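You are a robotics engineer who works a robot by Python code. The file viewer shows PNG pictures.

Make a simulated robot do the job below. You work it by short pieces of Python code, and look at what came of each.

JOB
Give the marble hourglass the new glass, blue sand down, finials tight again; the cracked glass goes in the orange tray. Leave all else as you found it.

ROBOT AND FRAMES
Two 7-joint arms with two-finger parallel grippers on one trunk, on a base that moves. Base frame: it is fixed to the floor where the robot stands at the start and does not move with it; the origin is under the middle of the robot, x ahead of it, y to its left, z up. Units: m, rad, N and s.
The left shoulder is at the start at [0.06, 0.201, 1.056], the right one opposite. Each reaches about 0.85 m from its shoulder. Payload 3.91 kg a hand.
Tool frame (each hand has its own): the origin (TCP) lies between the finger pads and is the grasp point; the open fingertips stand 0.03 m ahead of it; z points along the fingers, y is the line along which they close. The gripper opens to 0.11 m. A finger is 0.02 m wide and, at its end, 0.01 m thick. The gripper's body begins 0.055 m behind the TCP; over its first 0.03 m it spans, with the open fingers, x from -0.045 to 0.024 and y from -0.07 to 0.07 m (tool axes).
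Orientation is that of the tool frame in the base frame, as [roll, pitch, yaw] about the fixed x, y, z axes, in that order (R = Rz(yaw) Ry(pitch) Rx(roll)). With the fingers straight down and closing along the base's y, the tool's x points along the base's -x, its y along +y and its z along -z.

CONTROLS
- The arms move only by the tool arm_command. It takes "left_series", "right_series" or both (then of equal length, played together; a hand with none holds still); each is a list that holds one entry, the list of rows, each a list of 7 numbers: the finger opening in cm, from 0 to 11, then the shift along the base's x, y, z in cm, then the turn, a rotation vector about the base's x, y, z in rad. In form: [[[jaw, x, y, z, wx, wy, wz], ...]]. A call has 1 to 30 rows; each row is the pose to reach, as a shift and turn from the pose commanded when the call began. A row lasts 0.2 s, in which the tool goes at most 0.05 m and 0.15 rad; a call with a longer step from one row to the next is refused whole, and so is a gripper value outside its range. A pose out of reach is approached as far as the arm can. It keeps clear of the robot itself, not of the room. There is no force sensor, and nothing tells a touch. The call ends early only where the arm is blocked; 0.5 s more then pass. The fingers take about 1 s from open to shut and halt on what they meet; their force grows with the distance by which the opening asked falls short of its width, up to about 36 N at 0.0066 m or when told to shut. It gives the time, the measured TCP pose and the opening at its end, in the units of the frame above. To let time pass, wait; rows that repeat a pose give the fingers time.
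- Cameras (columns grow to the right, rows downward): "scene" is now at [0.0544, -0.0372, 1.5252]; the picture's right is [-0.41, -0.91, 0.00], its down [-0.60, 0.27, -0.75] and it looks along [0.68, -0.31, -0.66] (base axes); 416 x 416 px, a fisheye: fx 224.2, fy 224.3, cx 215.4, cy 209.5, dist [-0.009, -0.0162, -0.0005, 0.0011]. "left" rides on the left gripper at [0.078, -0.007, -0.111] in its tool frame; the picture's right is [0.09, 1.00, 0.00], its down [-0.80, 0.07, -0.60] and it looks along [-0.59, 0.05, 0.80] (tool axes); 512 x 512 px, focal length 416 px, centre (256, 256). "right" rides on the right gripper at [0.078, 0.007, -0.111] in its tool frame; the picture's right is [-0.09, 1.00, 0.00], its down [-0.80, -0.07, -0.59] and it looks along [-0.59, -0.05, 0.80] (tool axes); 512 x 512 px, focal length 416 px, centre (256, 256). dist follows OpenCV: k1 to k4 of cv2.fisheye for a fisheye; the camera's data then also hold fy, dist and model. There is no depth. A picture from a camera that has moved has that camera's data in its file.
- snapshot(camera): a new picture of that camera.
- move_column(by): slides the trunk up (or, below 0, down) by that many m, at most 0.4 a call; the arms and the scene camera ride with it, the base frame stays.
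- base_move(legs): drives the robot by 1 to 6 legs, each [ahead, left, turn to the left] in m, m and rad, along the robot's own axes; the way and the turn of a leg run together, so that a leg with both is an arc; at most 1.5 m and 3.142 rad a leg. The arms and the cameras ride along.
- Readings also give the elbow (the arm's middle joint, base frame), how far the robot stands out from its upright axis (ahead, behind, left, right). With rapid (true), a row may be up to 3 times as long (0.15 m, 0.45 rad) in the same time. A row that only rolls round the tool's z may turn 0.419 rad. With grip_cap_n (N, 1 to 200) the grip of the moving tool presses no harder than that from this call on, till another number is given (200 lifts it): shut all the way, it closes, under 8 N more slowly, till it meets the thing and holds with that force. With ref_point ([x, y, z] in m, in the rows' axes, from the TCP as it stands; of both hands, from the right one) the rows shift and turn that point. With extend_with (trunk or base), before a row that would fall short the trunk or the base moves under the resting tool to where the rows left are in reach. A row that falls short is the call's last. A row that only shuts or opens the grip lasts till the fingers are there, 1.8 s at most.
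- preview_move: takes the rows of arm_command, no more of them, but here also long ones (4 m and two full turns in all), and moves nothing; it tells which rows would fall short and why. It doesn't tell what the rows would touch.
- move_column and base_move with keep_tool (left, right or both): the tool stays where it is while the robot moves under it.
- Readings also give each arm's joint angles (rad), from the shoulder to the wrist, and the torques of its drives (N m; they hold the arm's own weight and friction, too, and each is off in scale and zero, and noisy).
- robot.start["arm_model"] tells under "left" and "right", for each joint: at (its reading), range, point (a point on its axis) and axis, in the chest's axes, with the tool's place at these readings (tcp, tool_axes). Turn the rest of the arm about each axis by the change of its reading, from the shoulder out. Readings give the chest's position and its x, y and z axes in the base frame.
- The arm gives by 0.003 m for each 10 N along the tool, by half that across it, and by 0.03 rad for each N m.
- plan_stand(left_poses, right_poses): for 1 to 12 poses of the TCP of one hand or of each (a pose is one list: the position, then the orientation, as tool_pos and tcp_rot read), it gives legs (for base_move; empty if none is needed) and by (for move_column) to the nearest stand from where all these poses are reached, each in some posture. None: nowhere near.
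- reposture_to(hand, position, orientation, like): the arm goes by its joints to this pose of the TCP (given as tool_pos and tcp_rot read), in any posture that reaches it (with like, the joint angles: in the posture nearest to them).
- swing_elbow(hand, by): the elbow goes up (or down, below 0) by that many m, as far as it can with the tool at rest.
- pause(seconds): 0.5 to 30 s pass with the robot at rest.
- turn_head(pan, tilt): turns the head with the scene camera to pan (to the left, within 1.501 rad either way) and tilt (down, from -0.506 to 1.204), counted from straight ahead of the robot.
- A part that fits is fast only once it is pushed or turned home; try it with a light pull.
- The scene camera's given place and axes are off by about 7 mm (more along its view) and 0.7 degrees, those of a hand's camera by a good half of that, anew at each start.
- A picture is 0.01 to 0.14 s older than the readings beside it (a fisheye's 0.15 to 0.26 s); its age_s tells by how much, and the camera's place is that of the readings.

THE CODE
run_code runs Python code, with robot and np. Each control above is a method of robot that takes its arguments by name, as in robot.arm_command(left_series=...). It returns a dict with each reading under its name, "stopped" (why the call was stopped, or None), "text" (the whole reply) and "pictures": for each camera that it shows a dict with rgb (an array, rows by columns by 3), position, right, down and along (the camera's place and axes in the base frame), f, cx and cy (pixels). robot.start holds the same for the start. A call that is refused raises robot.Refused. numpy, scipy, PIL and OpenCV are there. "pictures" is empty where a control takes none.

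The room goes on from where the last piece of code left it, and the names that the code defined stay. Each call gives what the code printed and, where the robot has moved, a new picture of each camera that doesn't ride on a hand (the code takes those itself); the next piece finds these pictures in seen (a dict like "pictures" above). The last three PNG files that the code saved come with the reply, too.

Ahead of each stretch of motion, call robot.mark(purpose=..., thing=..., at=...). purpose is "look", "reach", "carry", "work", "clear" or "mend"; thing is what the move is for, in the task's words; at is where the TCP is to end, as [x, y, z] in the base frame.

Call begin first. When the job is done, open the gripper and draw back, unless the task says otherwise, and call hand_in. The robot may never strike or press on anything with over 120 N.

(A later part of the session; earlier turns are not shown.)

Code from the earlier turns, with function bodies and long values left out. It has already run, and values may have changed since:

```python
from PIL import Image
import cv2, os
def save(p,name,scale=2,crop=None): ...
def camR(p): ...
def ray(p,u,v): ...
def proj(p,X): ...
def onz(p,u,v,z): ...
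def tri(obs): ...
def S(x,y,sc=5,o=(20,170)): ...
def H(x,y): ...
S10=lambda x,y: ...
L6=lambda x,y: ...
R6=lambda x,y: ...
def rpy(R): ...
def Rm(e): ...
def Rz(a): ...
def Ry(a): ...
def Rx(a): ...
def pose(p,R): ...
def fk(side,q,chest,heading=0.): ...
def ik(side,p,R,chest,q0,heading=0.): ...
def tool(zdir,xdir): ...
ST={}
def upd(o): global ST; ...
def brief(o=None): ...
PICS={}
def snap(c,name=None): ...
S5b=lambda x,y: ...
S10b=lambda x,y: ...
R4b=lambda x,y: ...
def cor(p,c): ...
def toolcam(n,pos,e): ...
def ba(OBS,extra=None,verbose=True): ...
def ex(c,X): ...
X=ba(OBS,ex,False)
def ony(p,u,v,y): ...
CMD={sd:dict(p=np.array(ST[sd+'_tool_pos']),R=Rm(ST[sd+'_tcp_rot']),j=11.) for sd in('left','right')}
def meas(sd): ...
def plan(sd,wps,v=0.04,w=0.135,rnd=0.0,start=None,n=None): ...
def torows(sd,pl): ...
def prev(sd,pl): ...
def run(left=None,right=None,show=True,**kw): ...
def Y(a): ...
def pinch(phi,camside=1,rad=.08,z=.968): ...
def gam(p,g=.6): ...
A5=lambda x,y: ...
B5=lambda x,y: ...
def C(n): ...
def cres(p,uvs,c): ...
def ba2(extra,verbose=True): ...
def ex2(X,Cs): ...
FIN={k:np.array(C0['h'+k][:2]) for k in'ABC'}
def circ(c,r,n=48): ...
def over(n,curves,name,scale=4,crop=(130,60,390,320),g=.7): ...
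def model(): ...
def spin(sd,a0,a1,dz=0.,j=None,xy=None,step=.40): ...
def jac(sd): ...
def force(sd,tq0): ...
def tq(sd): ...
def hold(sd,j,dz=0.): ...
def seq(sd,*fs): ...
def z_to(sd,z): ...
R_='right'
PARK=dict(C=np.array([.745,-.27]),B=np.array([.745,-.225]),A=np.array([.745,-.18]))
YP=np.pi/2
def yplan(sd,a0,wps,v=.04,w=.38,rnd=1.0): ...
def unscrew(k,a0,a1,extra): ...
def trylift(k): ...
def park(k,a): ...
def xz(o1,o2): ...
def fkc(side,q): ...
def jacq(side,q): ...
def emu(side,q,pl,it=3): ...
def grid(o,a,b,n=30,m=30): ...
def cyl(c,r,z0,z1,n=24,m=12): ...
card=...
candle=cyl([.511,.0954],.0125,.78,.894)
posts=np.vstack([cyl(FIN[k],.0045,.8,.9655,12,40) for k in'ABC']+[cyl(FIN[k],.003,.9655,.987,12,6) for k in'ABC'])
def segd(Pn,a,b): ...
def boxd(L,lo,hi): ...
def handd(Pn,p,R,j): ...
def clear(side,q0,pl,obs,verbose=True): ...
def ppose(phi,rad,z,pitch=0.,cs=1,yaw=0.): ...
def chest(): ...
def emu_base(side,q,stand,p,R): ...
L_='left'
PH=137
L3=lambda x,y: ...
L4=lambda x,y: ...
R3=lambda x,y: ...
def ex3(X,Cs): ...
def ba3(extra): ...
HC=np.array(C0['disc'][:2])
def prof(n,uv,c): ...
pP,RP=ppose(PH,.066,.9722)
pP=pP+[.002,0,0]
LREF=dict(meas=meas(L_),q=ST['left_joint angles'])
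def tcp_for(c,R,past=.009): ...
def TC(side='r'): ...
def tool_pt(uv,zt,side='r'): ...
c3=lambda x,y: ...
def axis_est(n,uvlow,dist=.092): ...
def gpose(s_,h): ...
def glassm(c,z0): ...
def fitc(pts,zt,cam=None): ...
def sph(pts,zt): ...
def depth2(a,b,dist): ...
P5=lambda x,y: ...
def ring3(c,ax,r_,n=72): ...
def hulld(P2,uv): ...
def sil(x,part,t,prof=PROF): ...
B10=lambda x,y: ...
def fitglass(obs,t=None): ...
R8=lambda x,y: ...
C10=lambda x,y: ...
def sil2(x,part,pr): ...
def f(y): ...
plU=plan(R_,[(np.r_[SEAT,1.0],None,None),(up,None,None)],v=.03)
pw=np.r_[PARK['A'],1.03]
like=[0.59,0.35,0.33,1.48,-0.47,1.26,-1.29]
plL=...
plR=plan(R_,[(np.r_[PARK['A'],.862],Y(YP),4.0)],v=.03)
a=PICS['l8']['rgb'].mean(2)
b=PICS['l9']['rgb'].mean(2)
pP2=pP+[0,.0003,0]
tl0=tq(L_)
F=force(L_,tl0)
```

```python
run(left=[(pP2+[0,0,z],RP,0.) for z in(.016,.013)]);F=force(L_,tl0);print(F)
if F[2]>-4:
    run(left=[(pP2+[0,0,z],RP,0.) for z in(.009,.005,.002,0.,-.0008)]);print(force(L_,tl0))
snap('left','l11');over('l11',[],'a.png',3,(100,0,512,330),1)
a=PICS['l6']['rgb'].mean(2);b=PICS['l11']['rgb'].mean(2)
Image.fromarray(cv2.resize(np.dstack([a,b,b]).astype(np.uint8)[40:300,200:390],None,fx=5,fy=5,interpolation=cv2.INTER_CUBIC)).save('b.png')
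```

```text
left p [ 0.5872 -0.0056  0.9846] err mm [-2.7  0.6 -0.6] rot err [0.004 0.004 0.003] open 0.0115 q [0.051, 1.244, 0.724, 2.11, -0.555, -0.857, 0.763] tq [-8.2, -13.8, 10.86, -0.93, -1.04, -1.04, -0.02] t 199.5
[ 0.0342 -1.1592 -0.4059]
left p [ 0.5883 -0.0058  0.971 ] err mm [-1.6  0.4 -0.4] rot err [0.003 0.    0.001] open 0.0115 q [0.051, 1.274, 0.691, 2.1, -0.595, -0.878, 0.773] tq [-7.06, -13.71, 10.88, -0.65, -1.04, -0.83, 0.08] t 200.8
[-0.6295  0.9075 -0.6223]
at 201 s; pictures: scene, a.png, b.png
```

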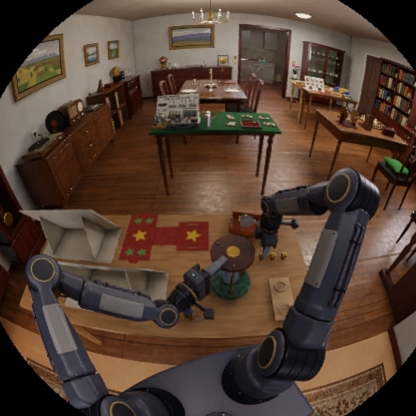

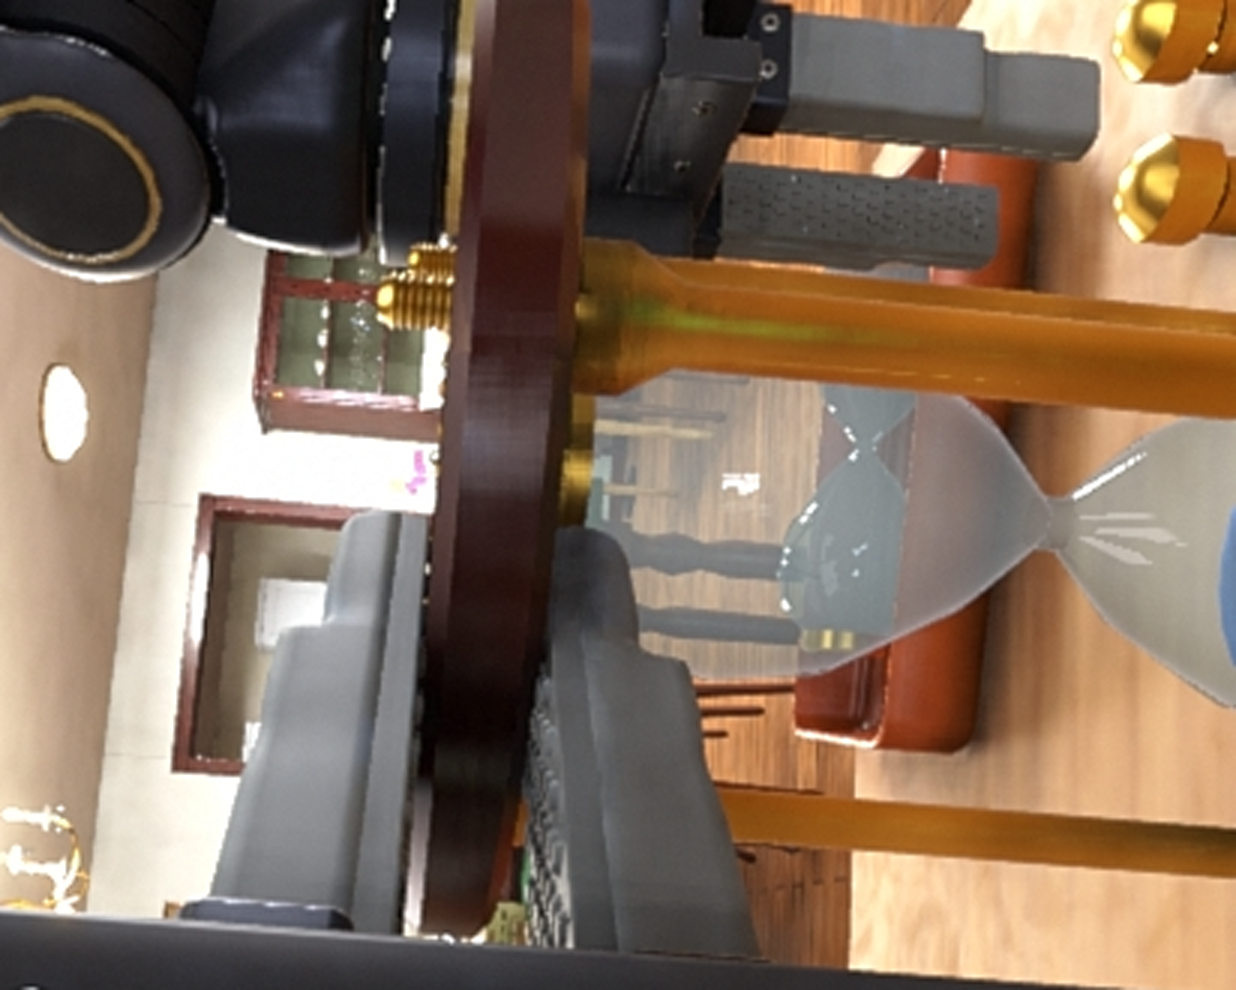

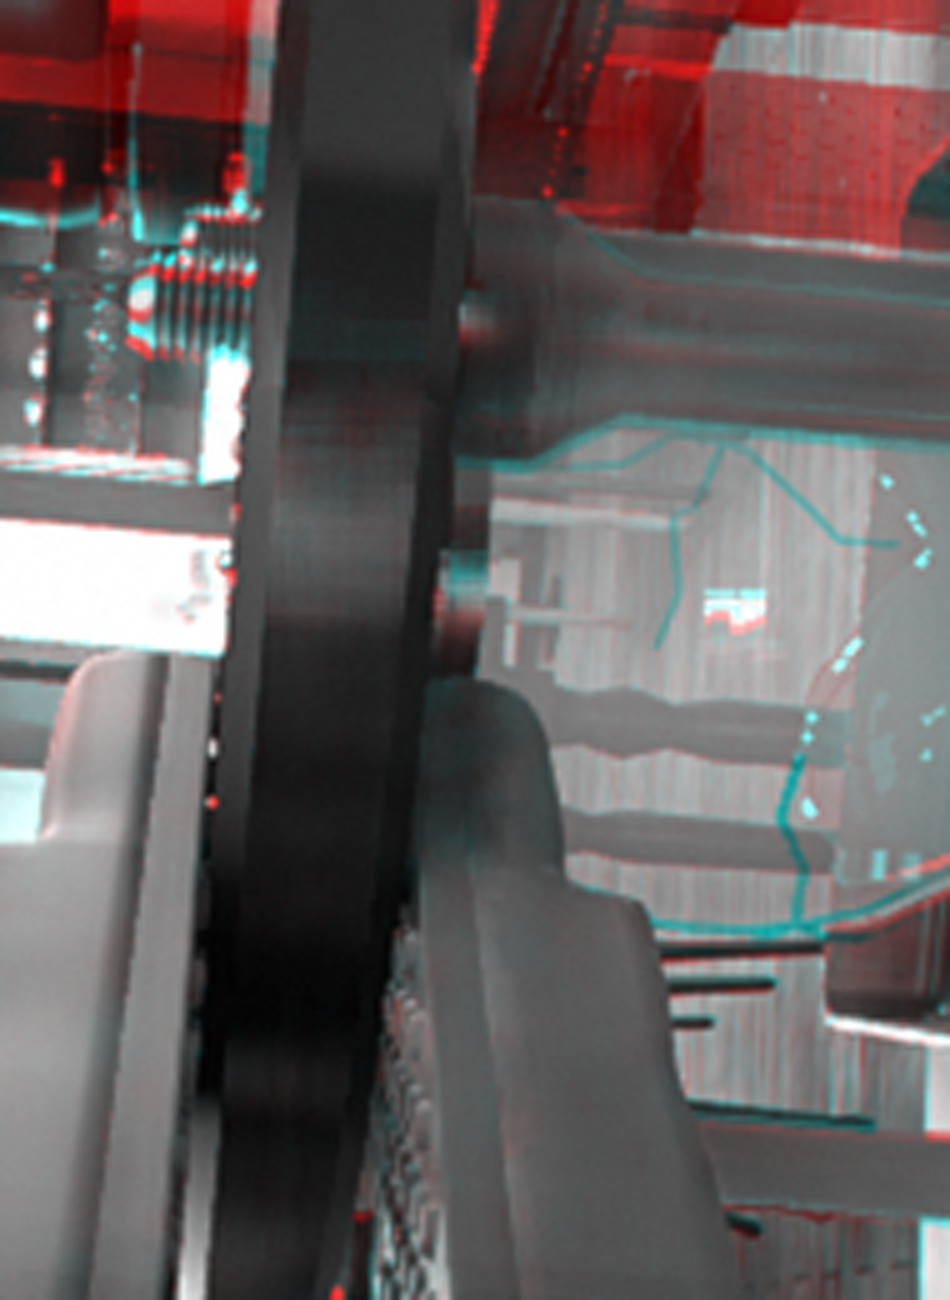

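```python
run(left=hold(L_,0.,-.001));print(force(L_,tl0))
robot.mark(purpose='clear',thing='top plate',at=list(ppose(PH,.125,.9745)[0]))
run(left=hold(L_,3.2,.001),show=False)
pL=ppose(PH,.125,.9745)[0]+[.002,0,0]
snap('right','r50');over('r50',[circ([*PARK['A'],.8055],.0124,24)],'b.png',3,(50,0,462,330))
run(left=plan(L_,[(pL,RP,5.0)],v=.02))
snap('left','l12');over('l12',[],'a.png',3,(100,0,512,330),1)
```

```text
left p [ 0.5883 -0.006   0.9706] err mm [-1.6  0.2  0.2] rot err [-0.001 -0.001  0.003] open 0.0115 q [0.051, 1.279, 0.691, 2.098, -0.599, -0.883, 0.771] tq [-7.94, -13.18, 9.59, -0.49, -0.68, -0.36, -0.02] t 201.2
[-0.5171 -1.0361 -3.7054]
left p [0.5444 0.0347 0.9743] err mm [-2.4  0.9 -0.2] rot err [ 0.005 -0.002  0.005] open 0.0499 q [0.185, 1.203, 0.674, 2.271, -0.667, -0.92, 0.759] tq [-6.64, -12.87, 9.67, 0.19, -0.94, -0.75, 0.0] t 203.1
at 203 s; pictures: scene, b.png, a.png
```

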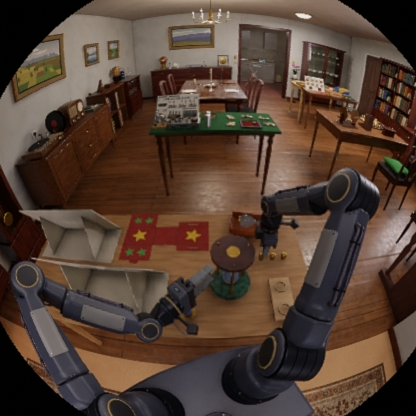

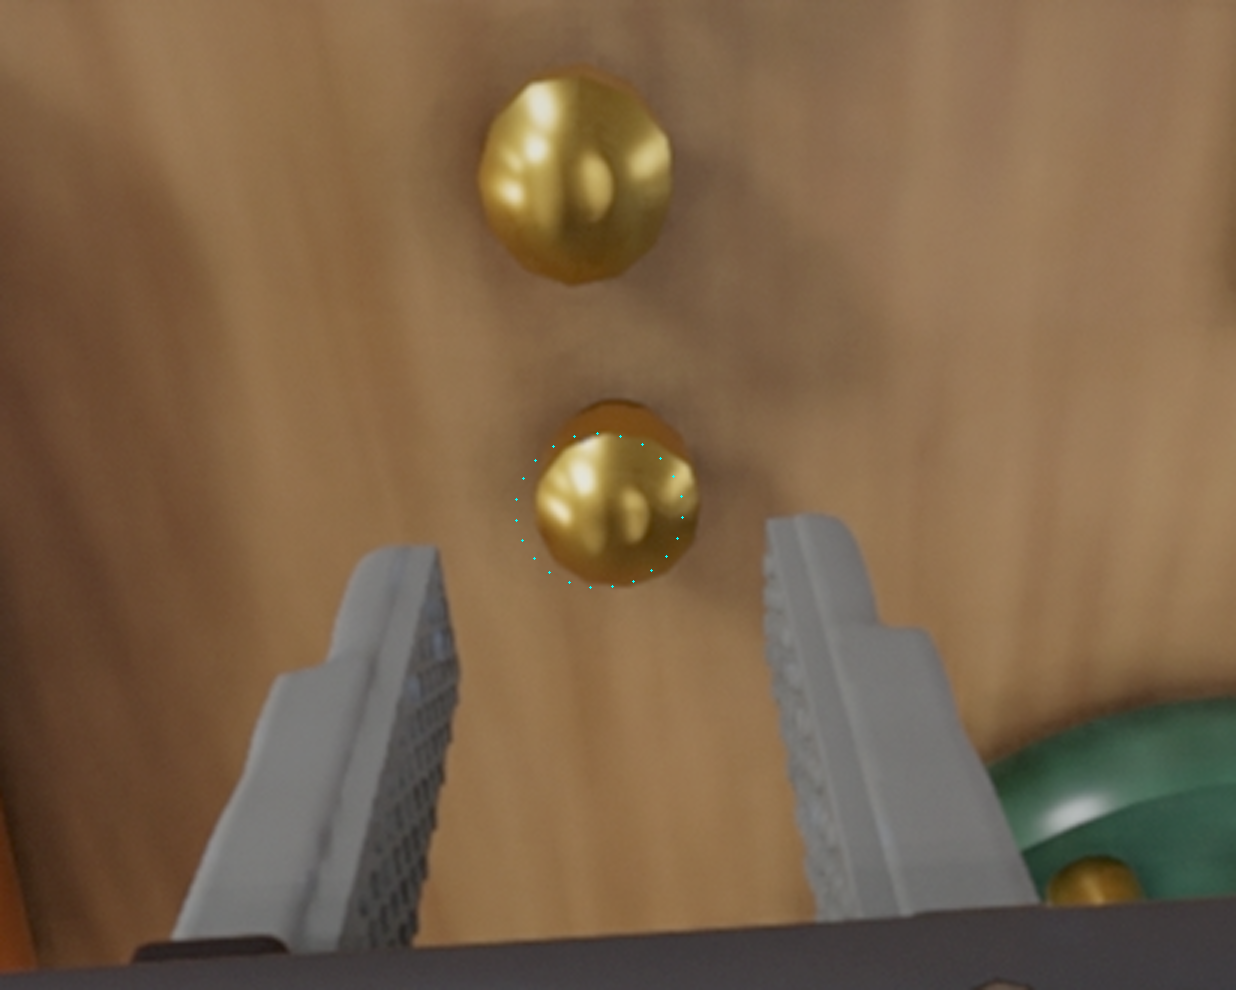

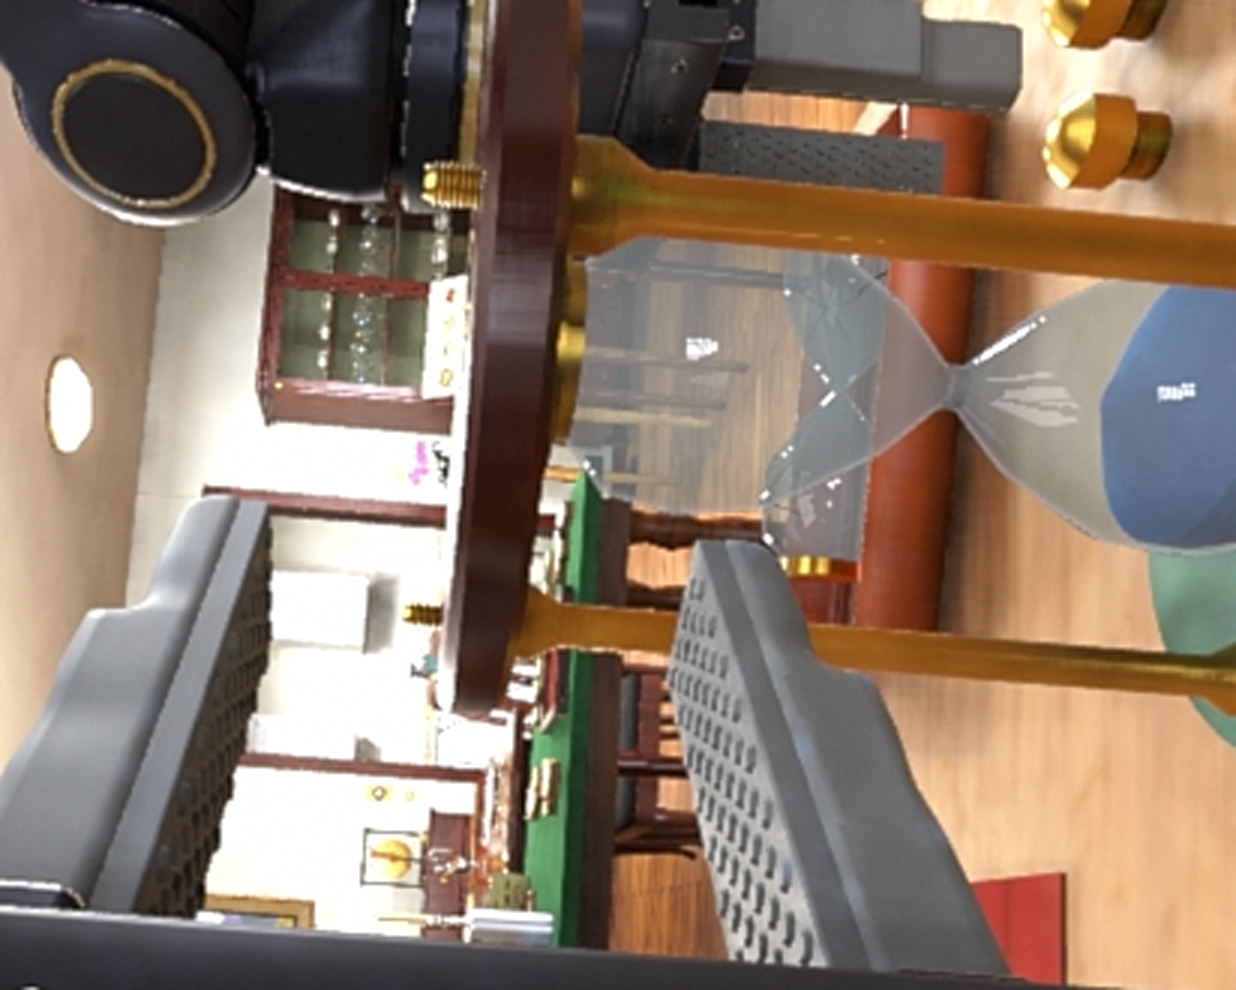

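```python
def headoff(pts,zt): return fitc([c3(*q) for q in pts],zt)
o_=headoff([(612,433),(612,587),(535,507),(699,503)],.862-.8053);print(o_)
ref=fitc([S(*q,3,(100,0)) for q in[(455,572),(458,745),(359,655),(556,650)]],.0128);print('ref in hand',ref)
d=Y(YP)@np.r_[o_[:2]-ref[:2],0];print(d)
pk=PARK['A']+d[:2];ZK=.8172
robot.mark(purpose='reach',thing='far left finial',at=[*pk,ZK])
run(right=plan(R_,[(np.r_[pk,ZK],None,3.6)],v=.018))
snap('right','r51');over('r51',[],'b.png',3,(100,0,512,330))
```

```text
[0.0001 0.0012 0.0122]
ref in hand [0.0018 0.0001 0.0118]
[-0.001   0.0017  0.    ]
right p [ 0.7428 -0.1772  0.8173] err mm [-1.2  1.1  0.1] rot err [-0.001  0.004 -0.002] open 0.0359 q [0.611, 0.695, 0.171, 1.646, -0.641, 0.731, -1.157] tq [-4.29, -15.46, 2.16, -3.52, -0.09, -0.12, 0.03] t 204.3
at 204 s; pictures: scene, b.png
```

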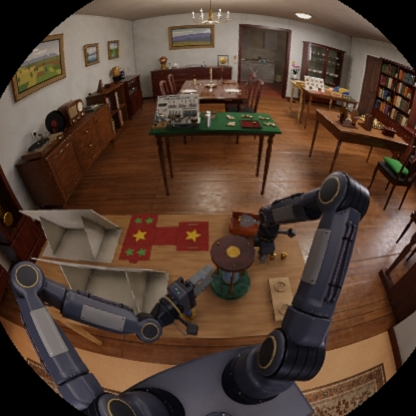

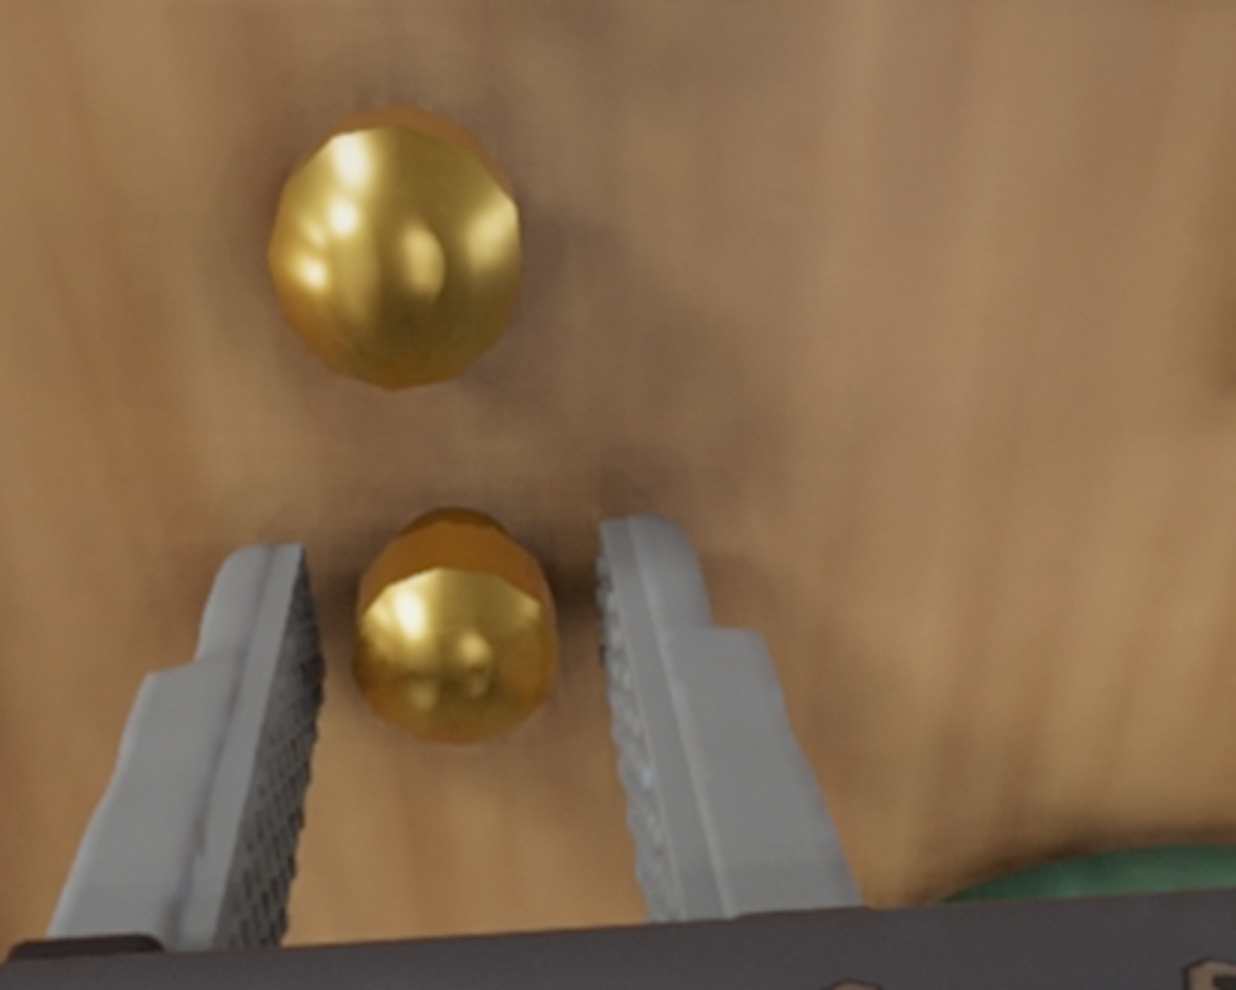

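```python
pk=pk+[0,-.0007]
run(right=[(np.r_[pk,ZK],Y(YP),3.0),(np.r_[pk,ZK],Y(YP),0.)])
snap('right','r52');over('r52',[],'b.png',3,(100,0,512,330))
STUD={k:X['s'+k][:2].copy() for k in'ABC'};print(STUD,FIN)
def carry(k,pk,a1,z=1.032):
    mid={'A':[.715,-.10,1.06],'B':[.715,-.16,1.055],'C':[.66,-.15,1.06]}[k]
    return yplan(R_,YP,[([*pk,ZK+.02],YP+.05,None),([.745,pk[1],.97],YP+.7,None),(mid,YP+(a1-YP)*.62,None),([*STUD[k],1.05],a1-.1,None),([*STUD[k],z],a1,None)],w=.147,v=.04,rnd=.8)
for k in 'ABC':
    pl=carry(k,PARK[k],3.8);E_=emu(R_,ST['right_joint angles'],pl);q=E_[-1][0]
    E2=emu(R_,q,[(np.r_[STUD[k],1.016],Y(a),0) for a in np.linspace(3.8,-2.3,20)])
    print(k,len(pl),q.round(2),E_[-1][1][3].round(2),E2[-1][0].round(2),E2[-1][1][3].round(2))
```

```text
right p [ 0.7442 -0.1793  0.8184] err mm [ 0.2 -0.3  1.2] rot err [ 0.002  0.002 -0.002] open 0.0236 q [0.613, 0.693, 0.171, 1.648, -0.641, 0.726, -1.159] tq [-3.85, -15.03, 2.47, -4.12, 0.0, -0.04, 0.0] t 205.6
{'A': array([ 0.6632, -0.0062]), 'B': array([ 0.6623, -0.0976]), 'C': array([ 0.5833, -0.0507])} {'A': array([ 0.6641, -0.0062]), 'B': array([ 0.6624, -0.0977]), 'C': array([ 0.5833, -0.0502])}
A 17 [ 0.48  0.42  0.79  1.7  -0.66  1.3  -2.86] [ 0.49 -0.25  1.32] [-0.29  0.35 -0.23  1.73 -0.31  1.1   2.94] [ 0.44 -0.17  1.36]
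B 18 [ 1.07  0.39  1.24  1.79 -0.74  1.34 -2.99] [ 0.45 -0.32  1.31] [ 0.38  0.21  0.31  1.82 -0.46  1.13  2.86] [ 0.42 -0.25  1.35]
C 19 [ 0.67  0.11  0.85  2.01 -0.47  1.16 -2.97] [ 0.39 -0.26  1.36] [-1.02  0.17 -1.    2.04 -0.25  1.02  2.89] [ 0.36 -0.2   1.38]
at 206 s; pictures: scene, b.png
```

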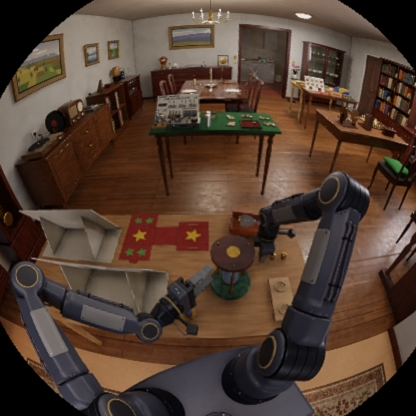

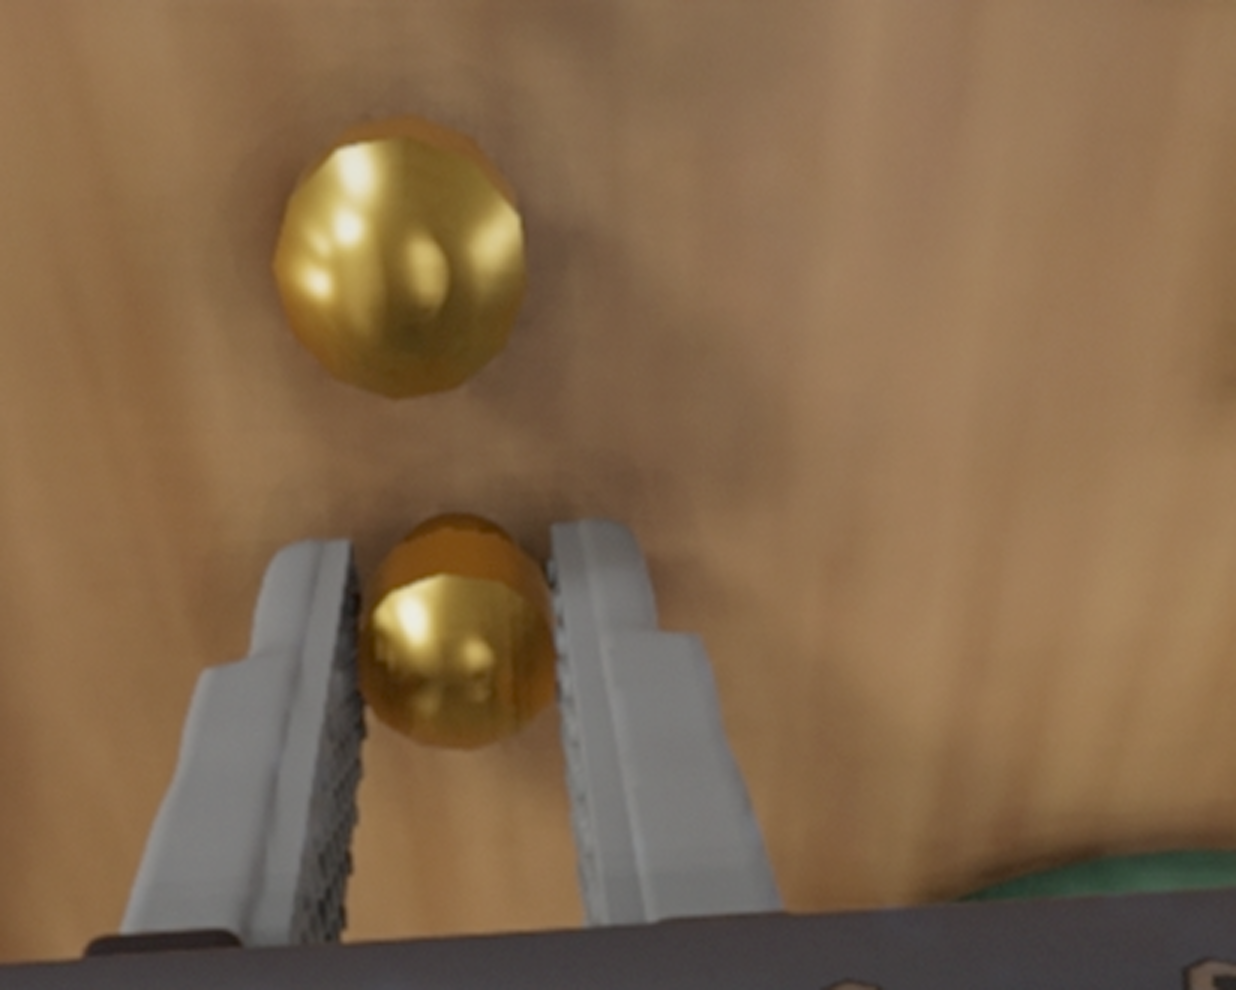

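```python
A1=3.7
obsR=dict(posts=posts,plate=cyl(HC,.07,.9655,.9775,60,2))
robot.mark(purpose='carry',thing='far left finial',at=[*STUD['A'],1.017])
pl=carry('A',pk,A1,1.027);res,_,_=clear(R_,ST['right_joint angles'],pl,obsR)
run(right=pl);tr0=tq(R_)
snap('right','r53');snap('left','l13')
over('r53',model()[:2]+[X['sB'][None],X['sC'][None]],'a.png',3,(100,0,512,330));save(PICS['l13'],'b.png',8,(170,150,300,260))
```

```text
{'posts': (np.float64(0.01), 'fing', 15), 'plate': (np.float64(0.02), 'fing', 15)} jm (np.float64(0.24), 7, 15) err 0.0 n 16 q [ 0.47  0.42  0.77  1.71 -0.66  1.28 -2.76] elbow [ 0.487 -0.248  1.32 ]
right p [ 0.6624 -0.0061  1.028 ] err mm [-0.8  0.1  1. ] rot err [ 0.004  0.002 -0.   ] open 0.0236 q [0.49, 0.421, 0.787, 1.719, -0.665, 1.276, -2.754] tq [-3.54, -11.18, 3.52, -5.58, -0.06, -0.08, 0.05] t 209.4
at 209 s; pictures: scene, a.png, b.png
```

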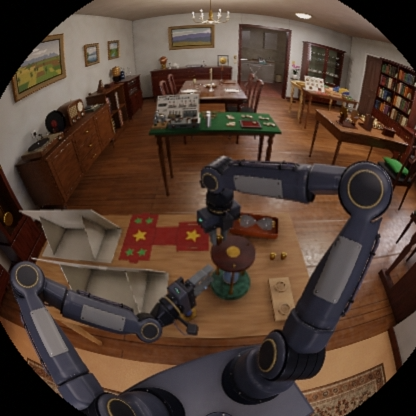

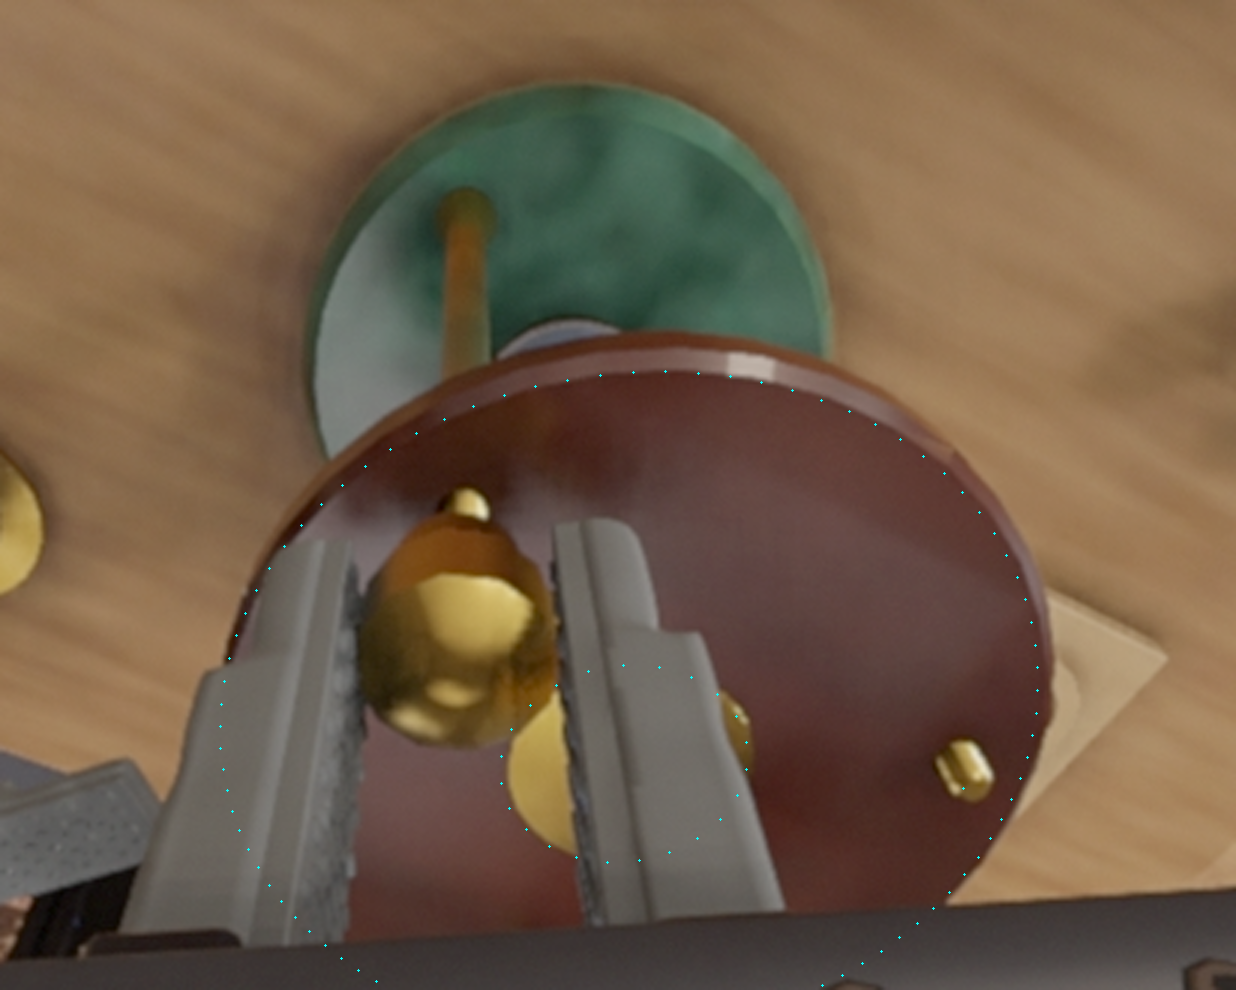

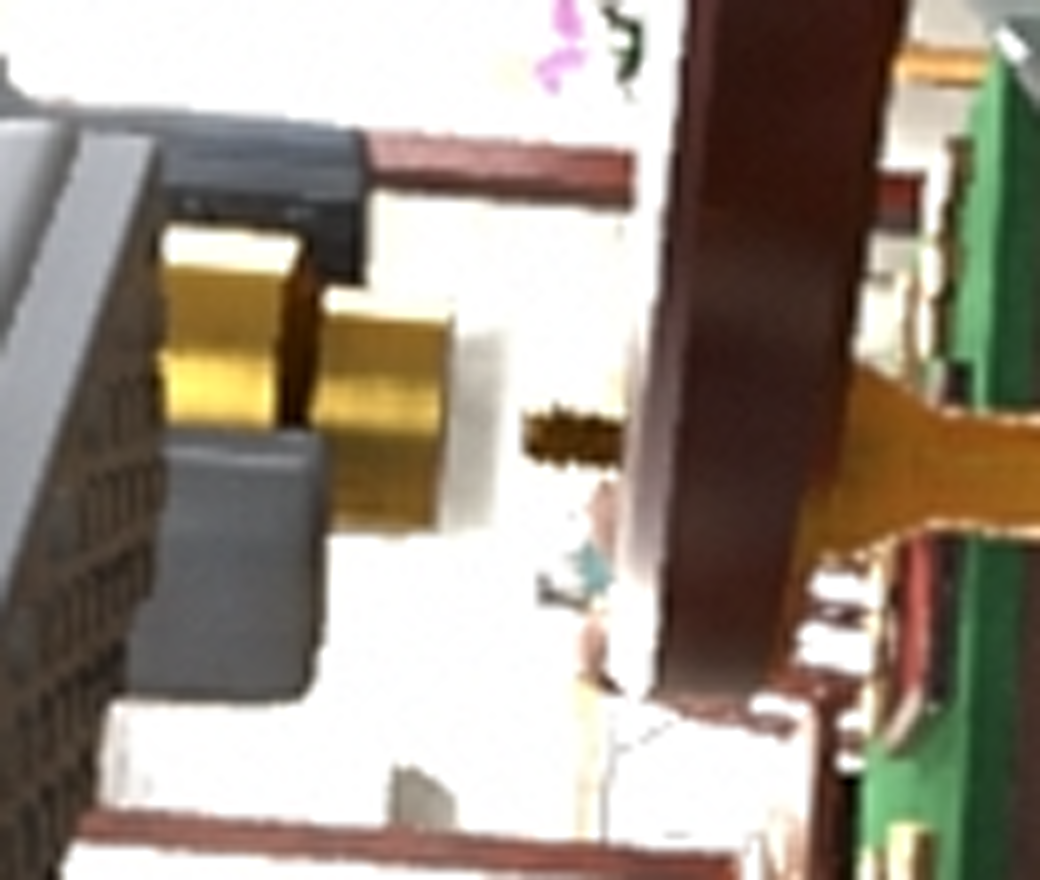

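```python
R3b=lambda x,y:S(x,y,3,(100,0))
print('stud base near edge',tool_pt(R3b(465,488),.050),'finial neck near edge',tool_pt(R3b(460,514),.0357),'stud B top',tool_pt(R3b(975,783),.042))
Rk=CMD[R_]['R'];q=tool_pt(R3b(975,783),.042);print('B by cmd',CMD[R_]['p']+Rk@q,STUD['B'])
q=tool_pt(R3b(466,212),1.027-.806);print('pA by cmd',CMD[R_]['p']+Rk@q)
save(gam(PICS['r53']),'a.png',12,(220,145,290,205))
save(gam(PICS['l13'],2.5),'b.png',12,(185,170,275,230))
```

```text
stud base near edge [0.0071 0.0015 0.05  ] finial neck near edge [0.01   0.0011 0.0357] stud B top [-0.0452  0.0769  0.042 ]
B by cmd [ 0.6656 -0.0954  0.985 ] [ 0.6623 -0.0976]
pA by cmd [ 0.6676 -0.0051  0.806 ]
at 209 s; pictures: a.png, b.png
```

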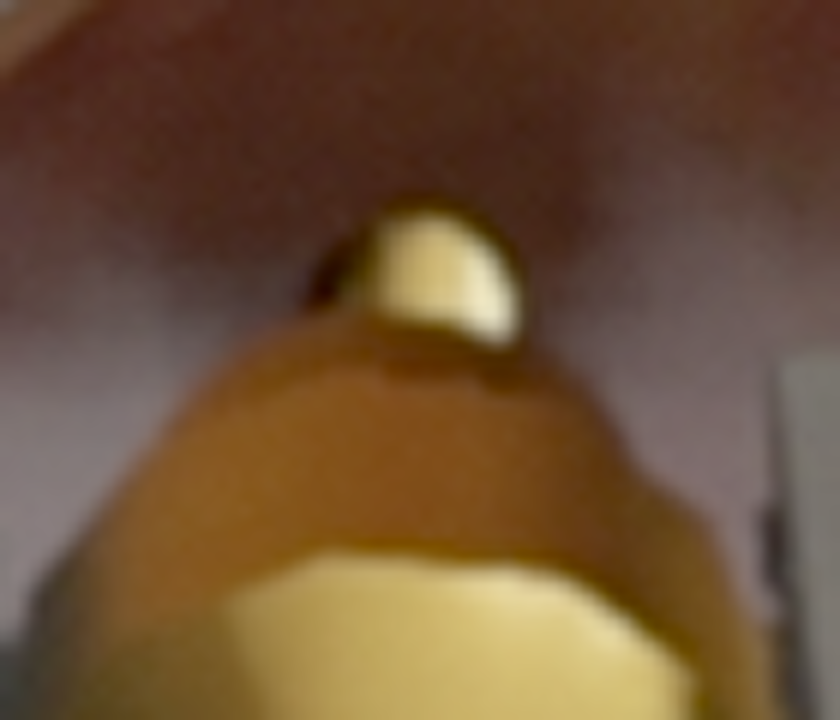

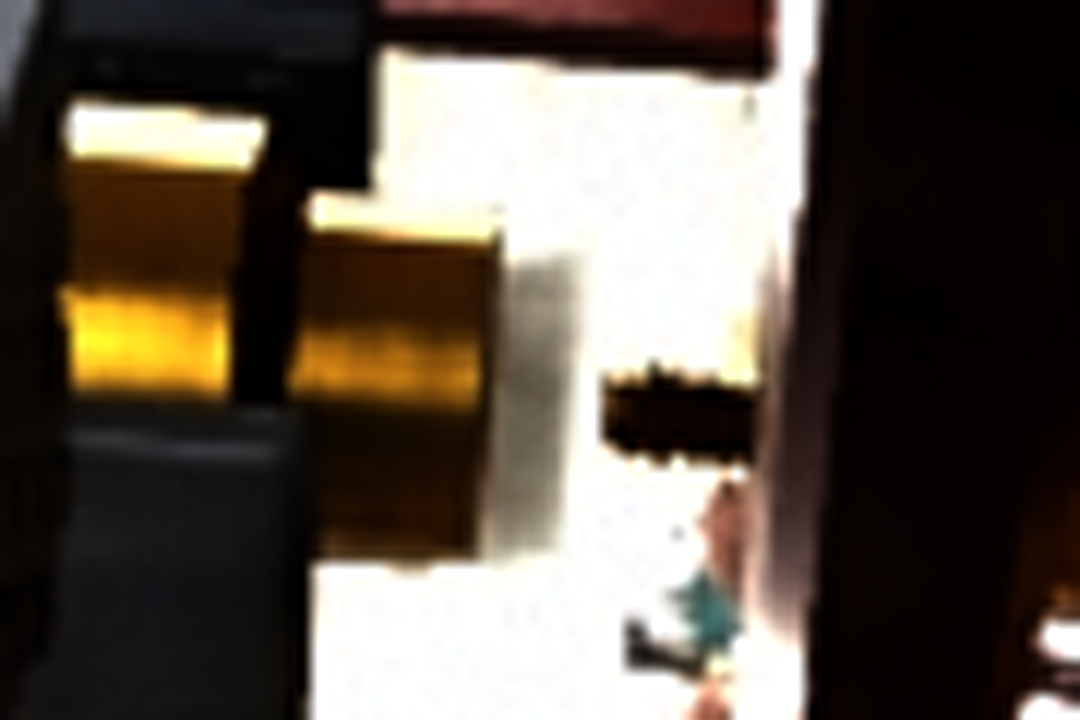

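```python
DEL=np.array([.0019,.0006]);xy=STUD['A']+DEL
run(right=[(np.r_[xy,z],Y(A1),0.) for z in(1.025,1.0225)])
snap('left','l14');save(gam(PICS['l14'],2.5),'a.png',12,(185,170,275,230))
run(right=[(np.r_[xy,z],Y(A1),0.) for z in(1.0205,1.0185)]);print(force(R_,tr0))
snap('left','l15');save(gam(PICS['l15'],2.5),'b.png',12,(185,170,275,230))
```

```text
right p [ 0.6641 -0.0055  1.0229] err mm [-1.   0.1  0.4] rot err [ 0.004  0.002 -0.002] open 0.0236 q [0.49, 0.435, 0.78, 1.717, -0.674, 1.267, -2.751] tq [-3.17, -11.6, 3.72, -5.08, 0.0, -0.15, -0.05] t 210.1
right p [ 0.6652 -0.0042  1.0184] err mm [ 0.1  1.4 -0.1] rot err [ 0.004  0.002 -0.   ] open 0.0236 q [0.49, 0.44, 0.777, 1.723, -0.679, 1.257, -2.749] tq [-3.3, -11.8, 3.35, -6.27, -0.31, -0.18, -0.05] t 210.9
[ 1.034  -1.0882  1.128 ]
at 211 s; pictures: scene, a.png, b.png
```

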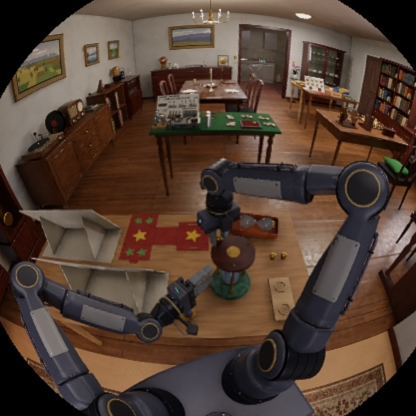

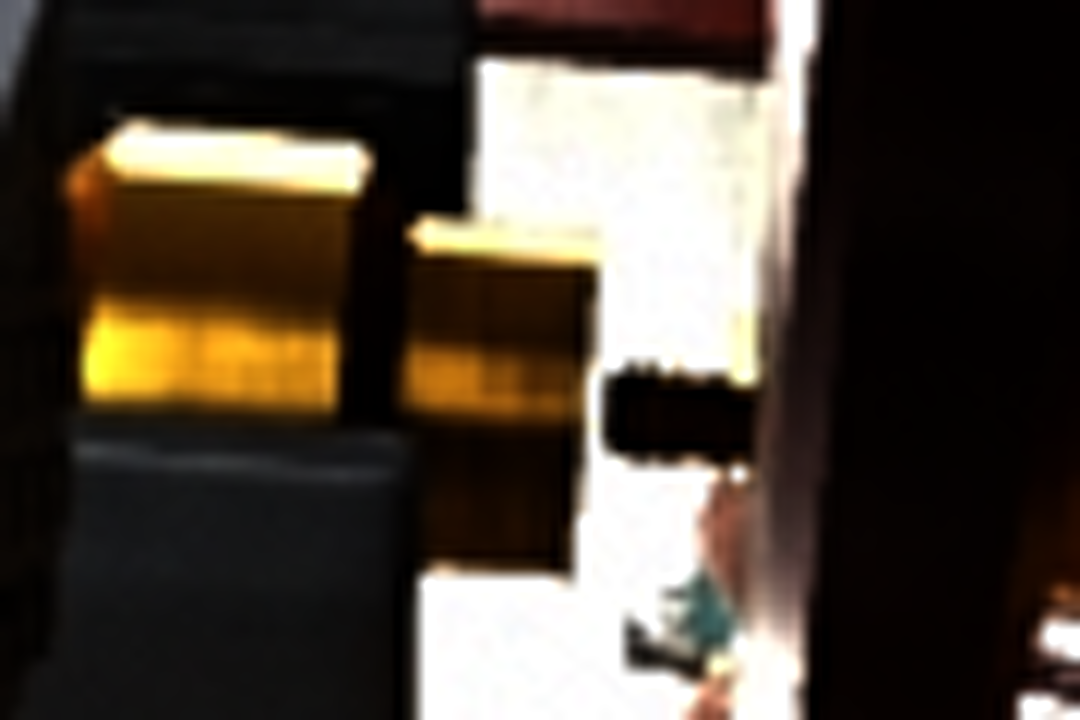

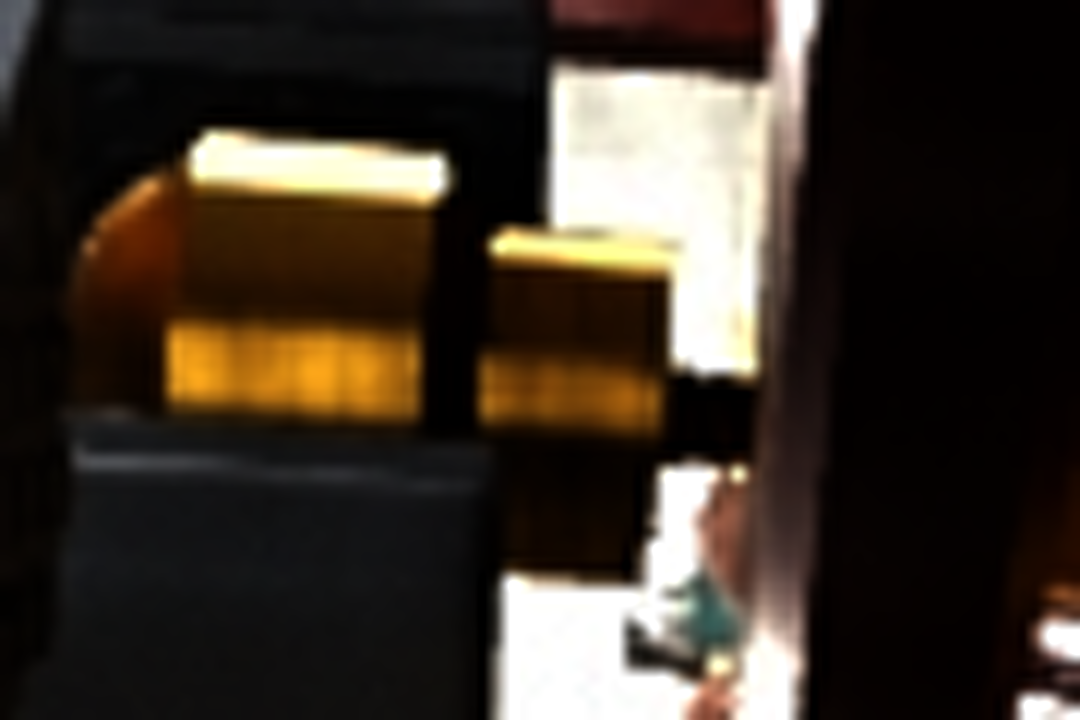

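```python
robot.mark(purpose='work',thing='far left finial',at=[*xy,1.013])
run(right=[(np.r_[xy,z],Y(A1),0.) for z in(1.017,1.0152)]);print(force(R_,tr0))
snap('left','l16');save(gam(PICS['l16'],1.5),'a.png',12,(185,170,275,230))
A0=A1-5.76
run(right=spin(R_,A1,A0,-.0011))
snap('left','l17');save(gam(PICS['l17'],1.5),'b.png',12,(185,170,275,230))
snap('right','r54');over('r54',model()[:2],'c.png',3,(100,0,512,330))
```

```text
right p [ 0.6643 -0.0059  1.0177] err mm [-0.8 -0.3  2.5] rot err [ 0.004  0.002 -0.002] open 0.0236 q [0.489, 0.445, 0.773, 1.724, -0.682, 1.255, -2.745] tq [-2.14, -10.74, 2.7, -4.61, -0.43, -0.51, -0.05] t 211.5
[ 1.6779 -0.9173 -4.1635]
right p [ 0.6649 -0.0061  1.0151] err mm [-0.2 -0.5  1. ] rot err [ 0.003  0.001 -0.003] open 0.0236 q [-0.323, 0.36, -0.283, 1.724, -0.283, 1.093, 2.684] tq [-3.79, -7.84, 1.36, -5.91, 0.09, -0.21, 0.05] t 215.1
at 215 s; pictures: scene, a.png, b.png, c.png
```

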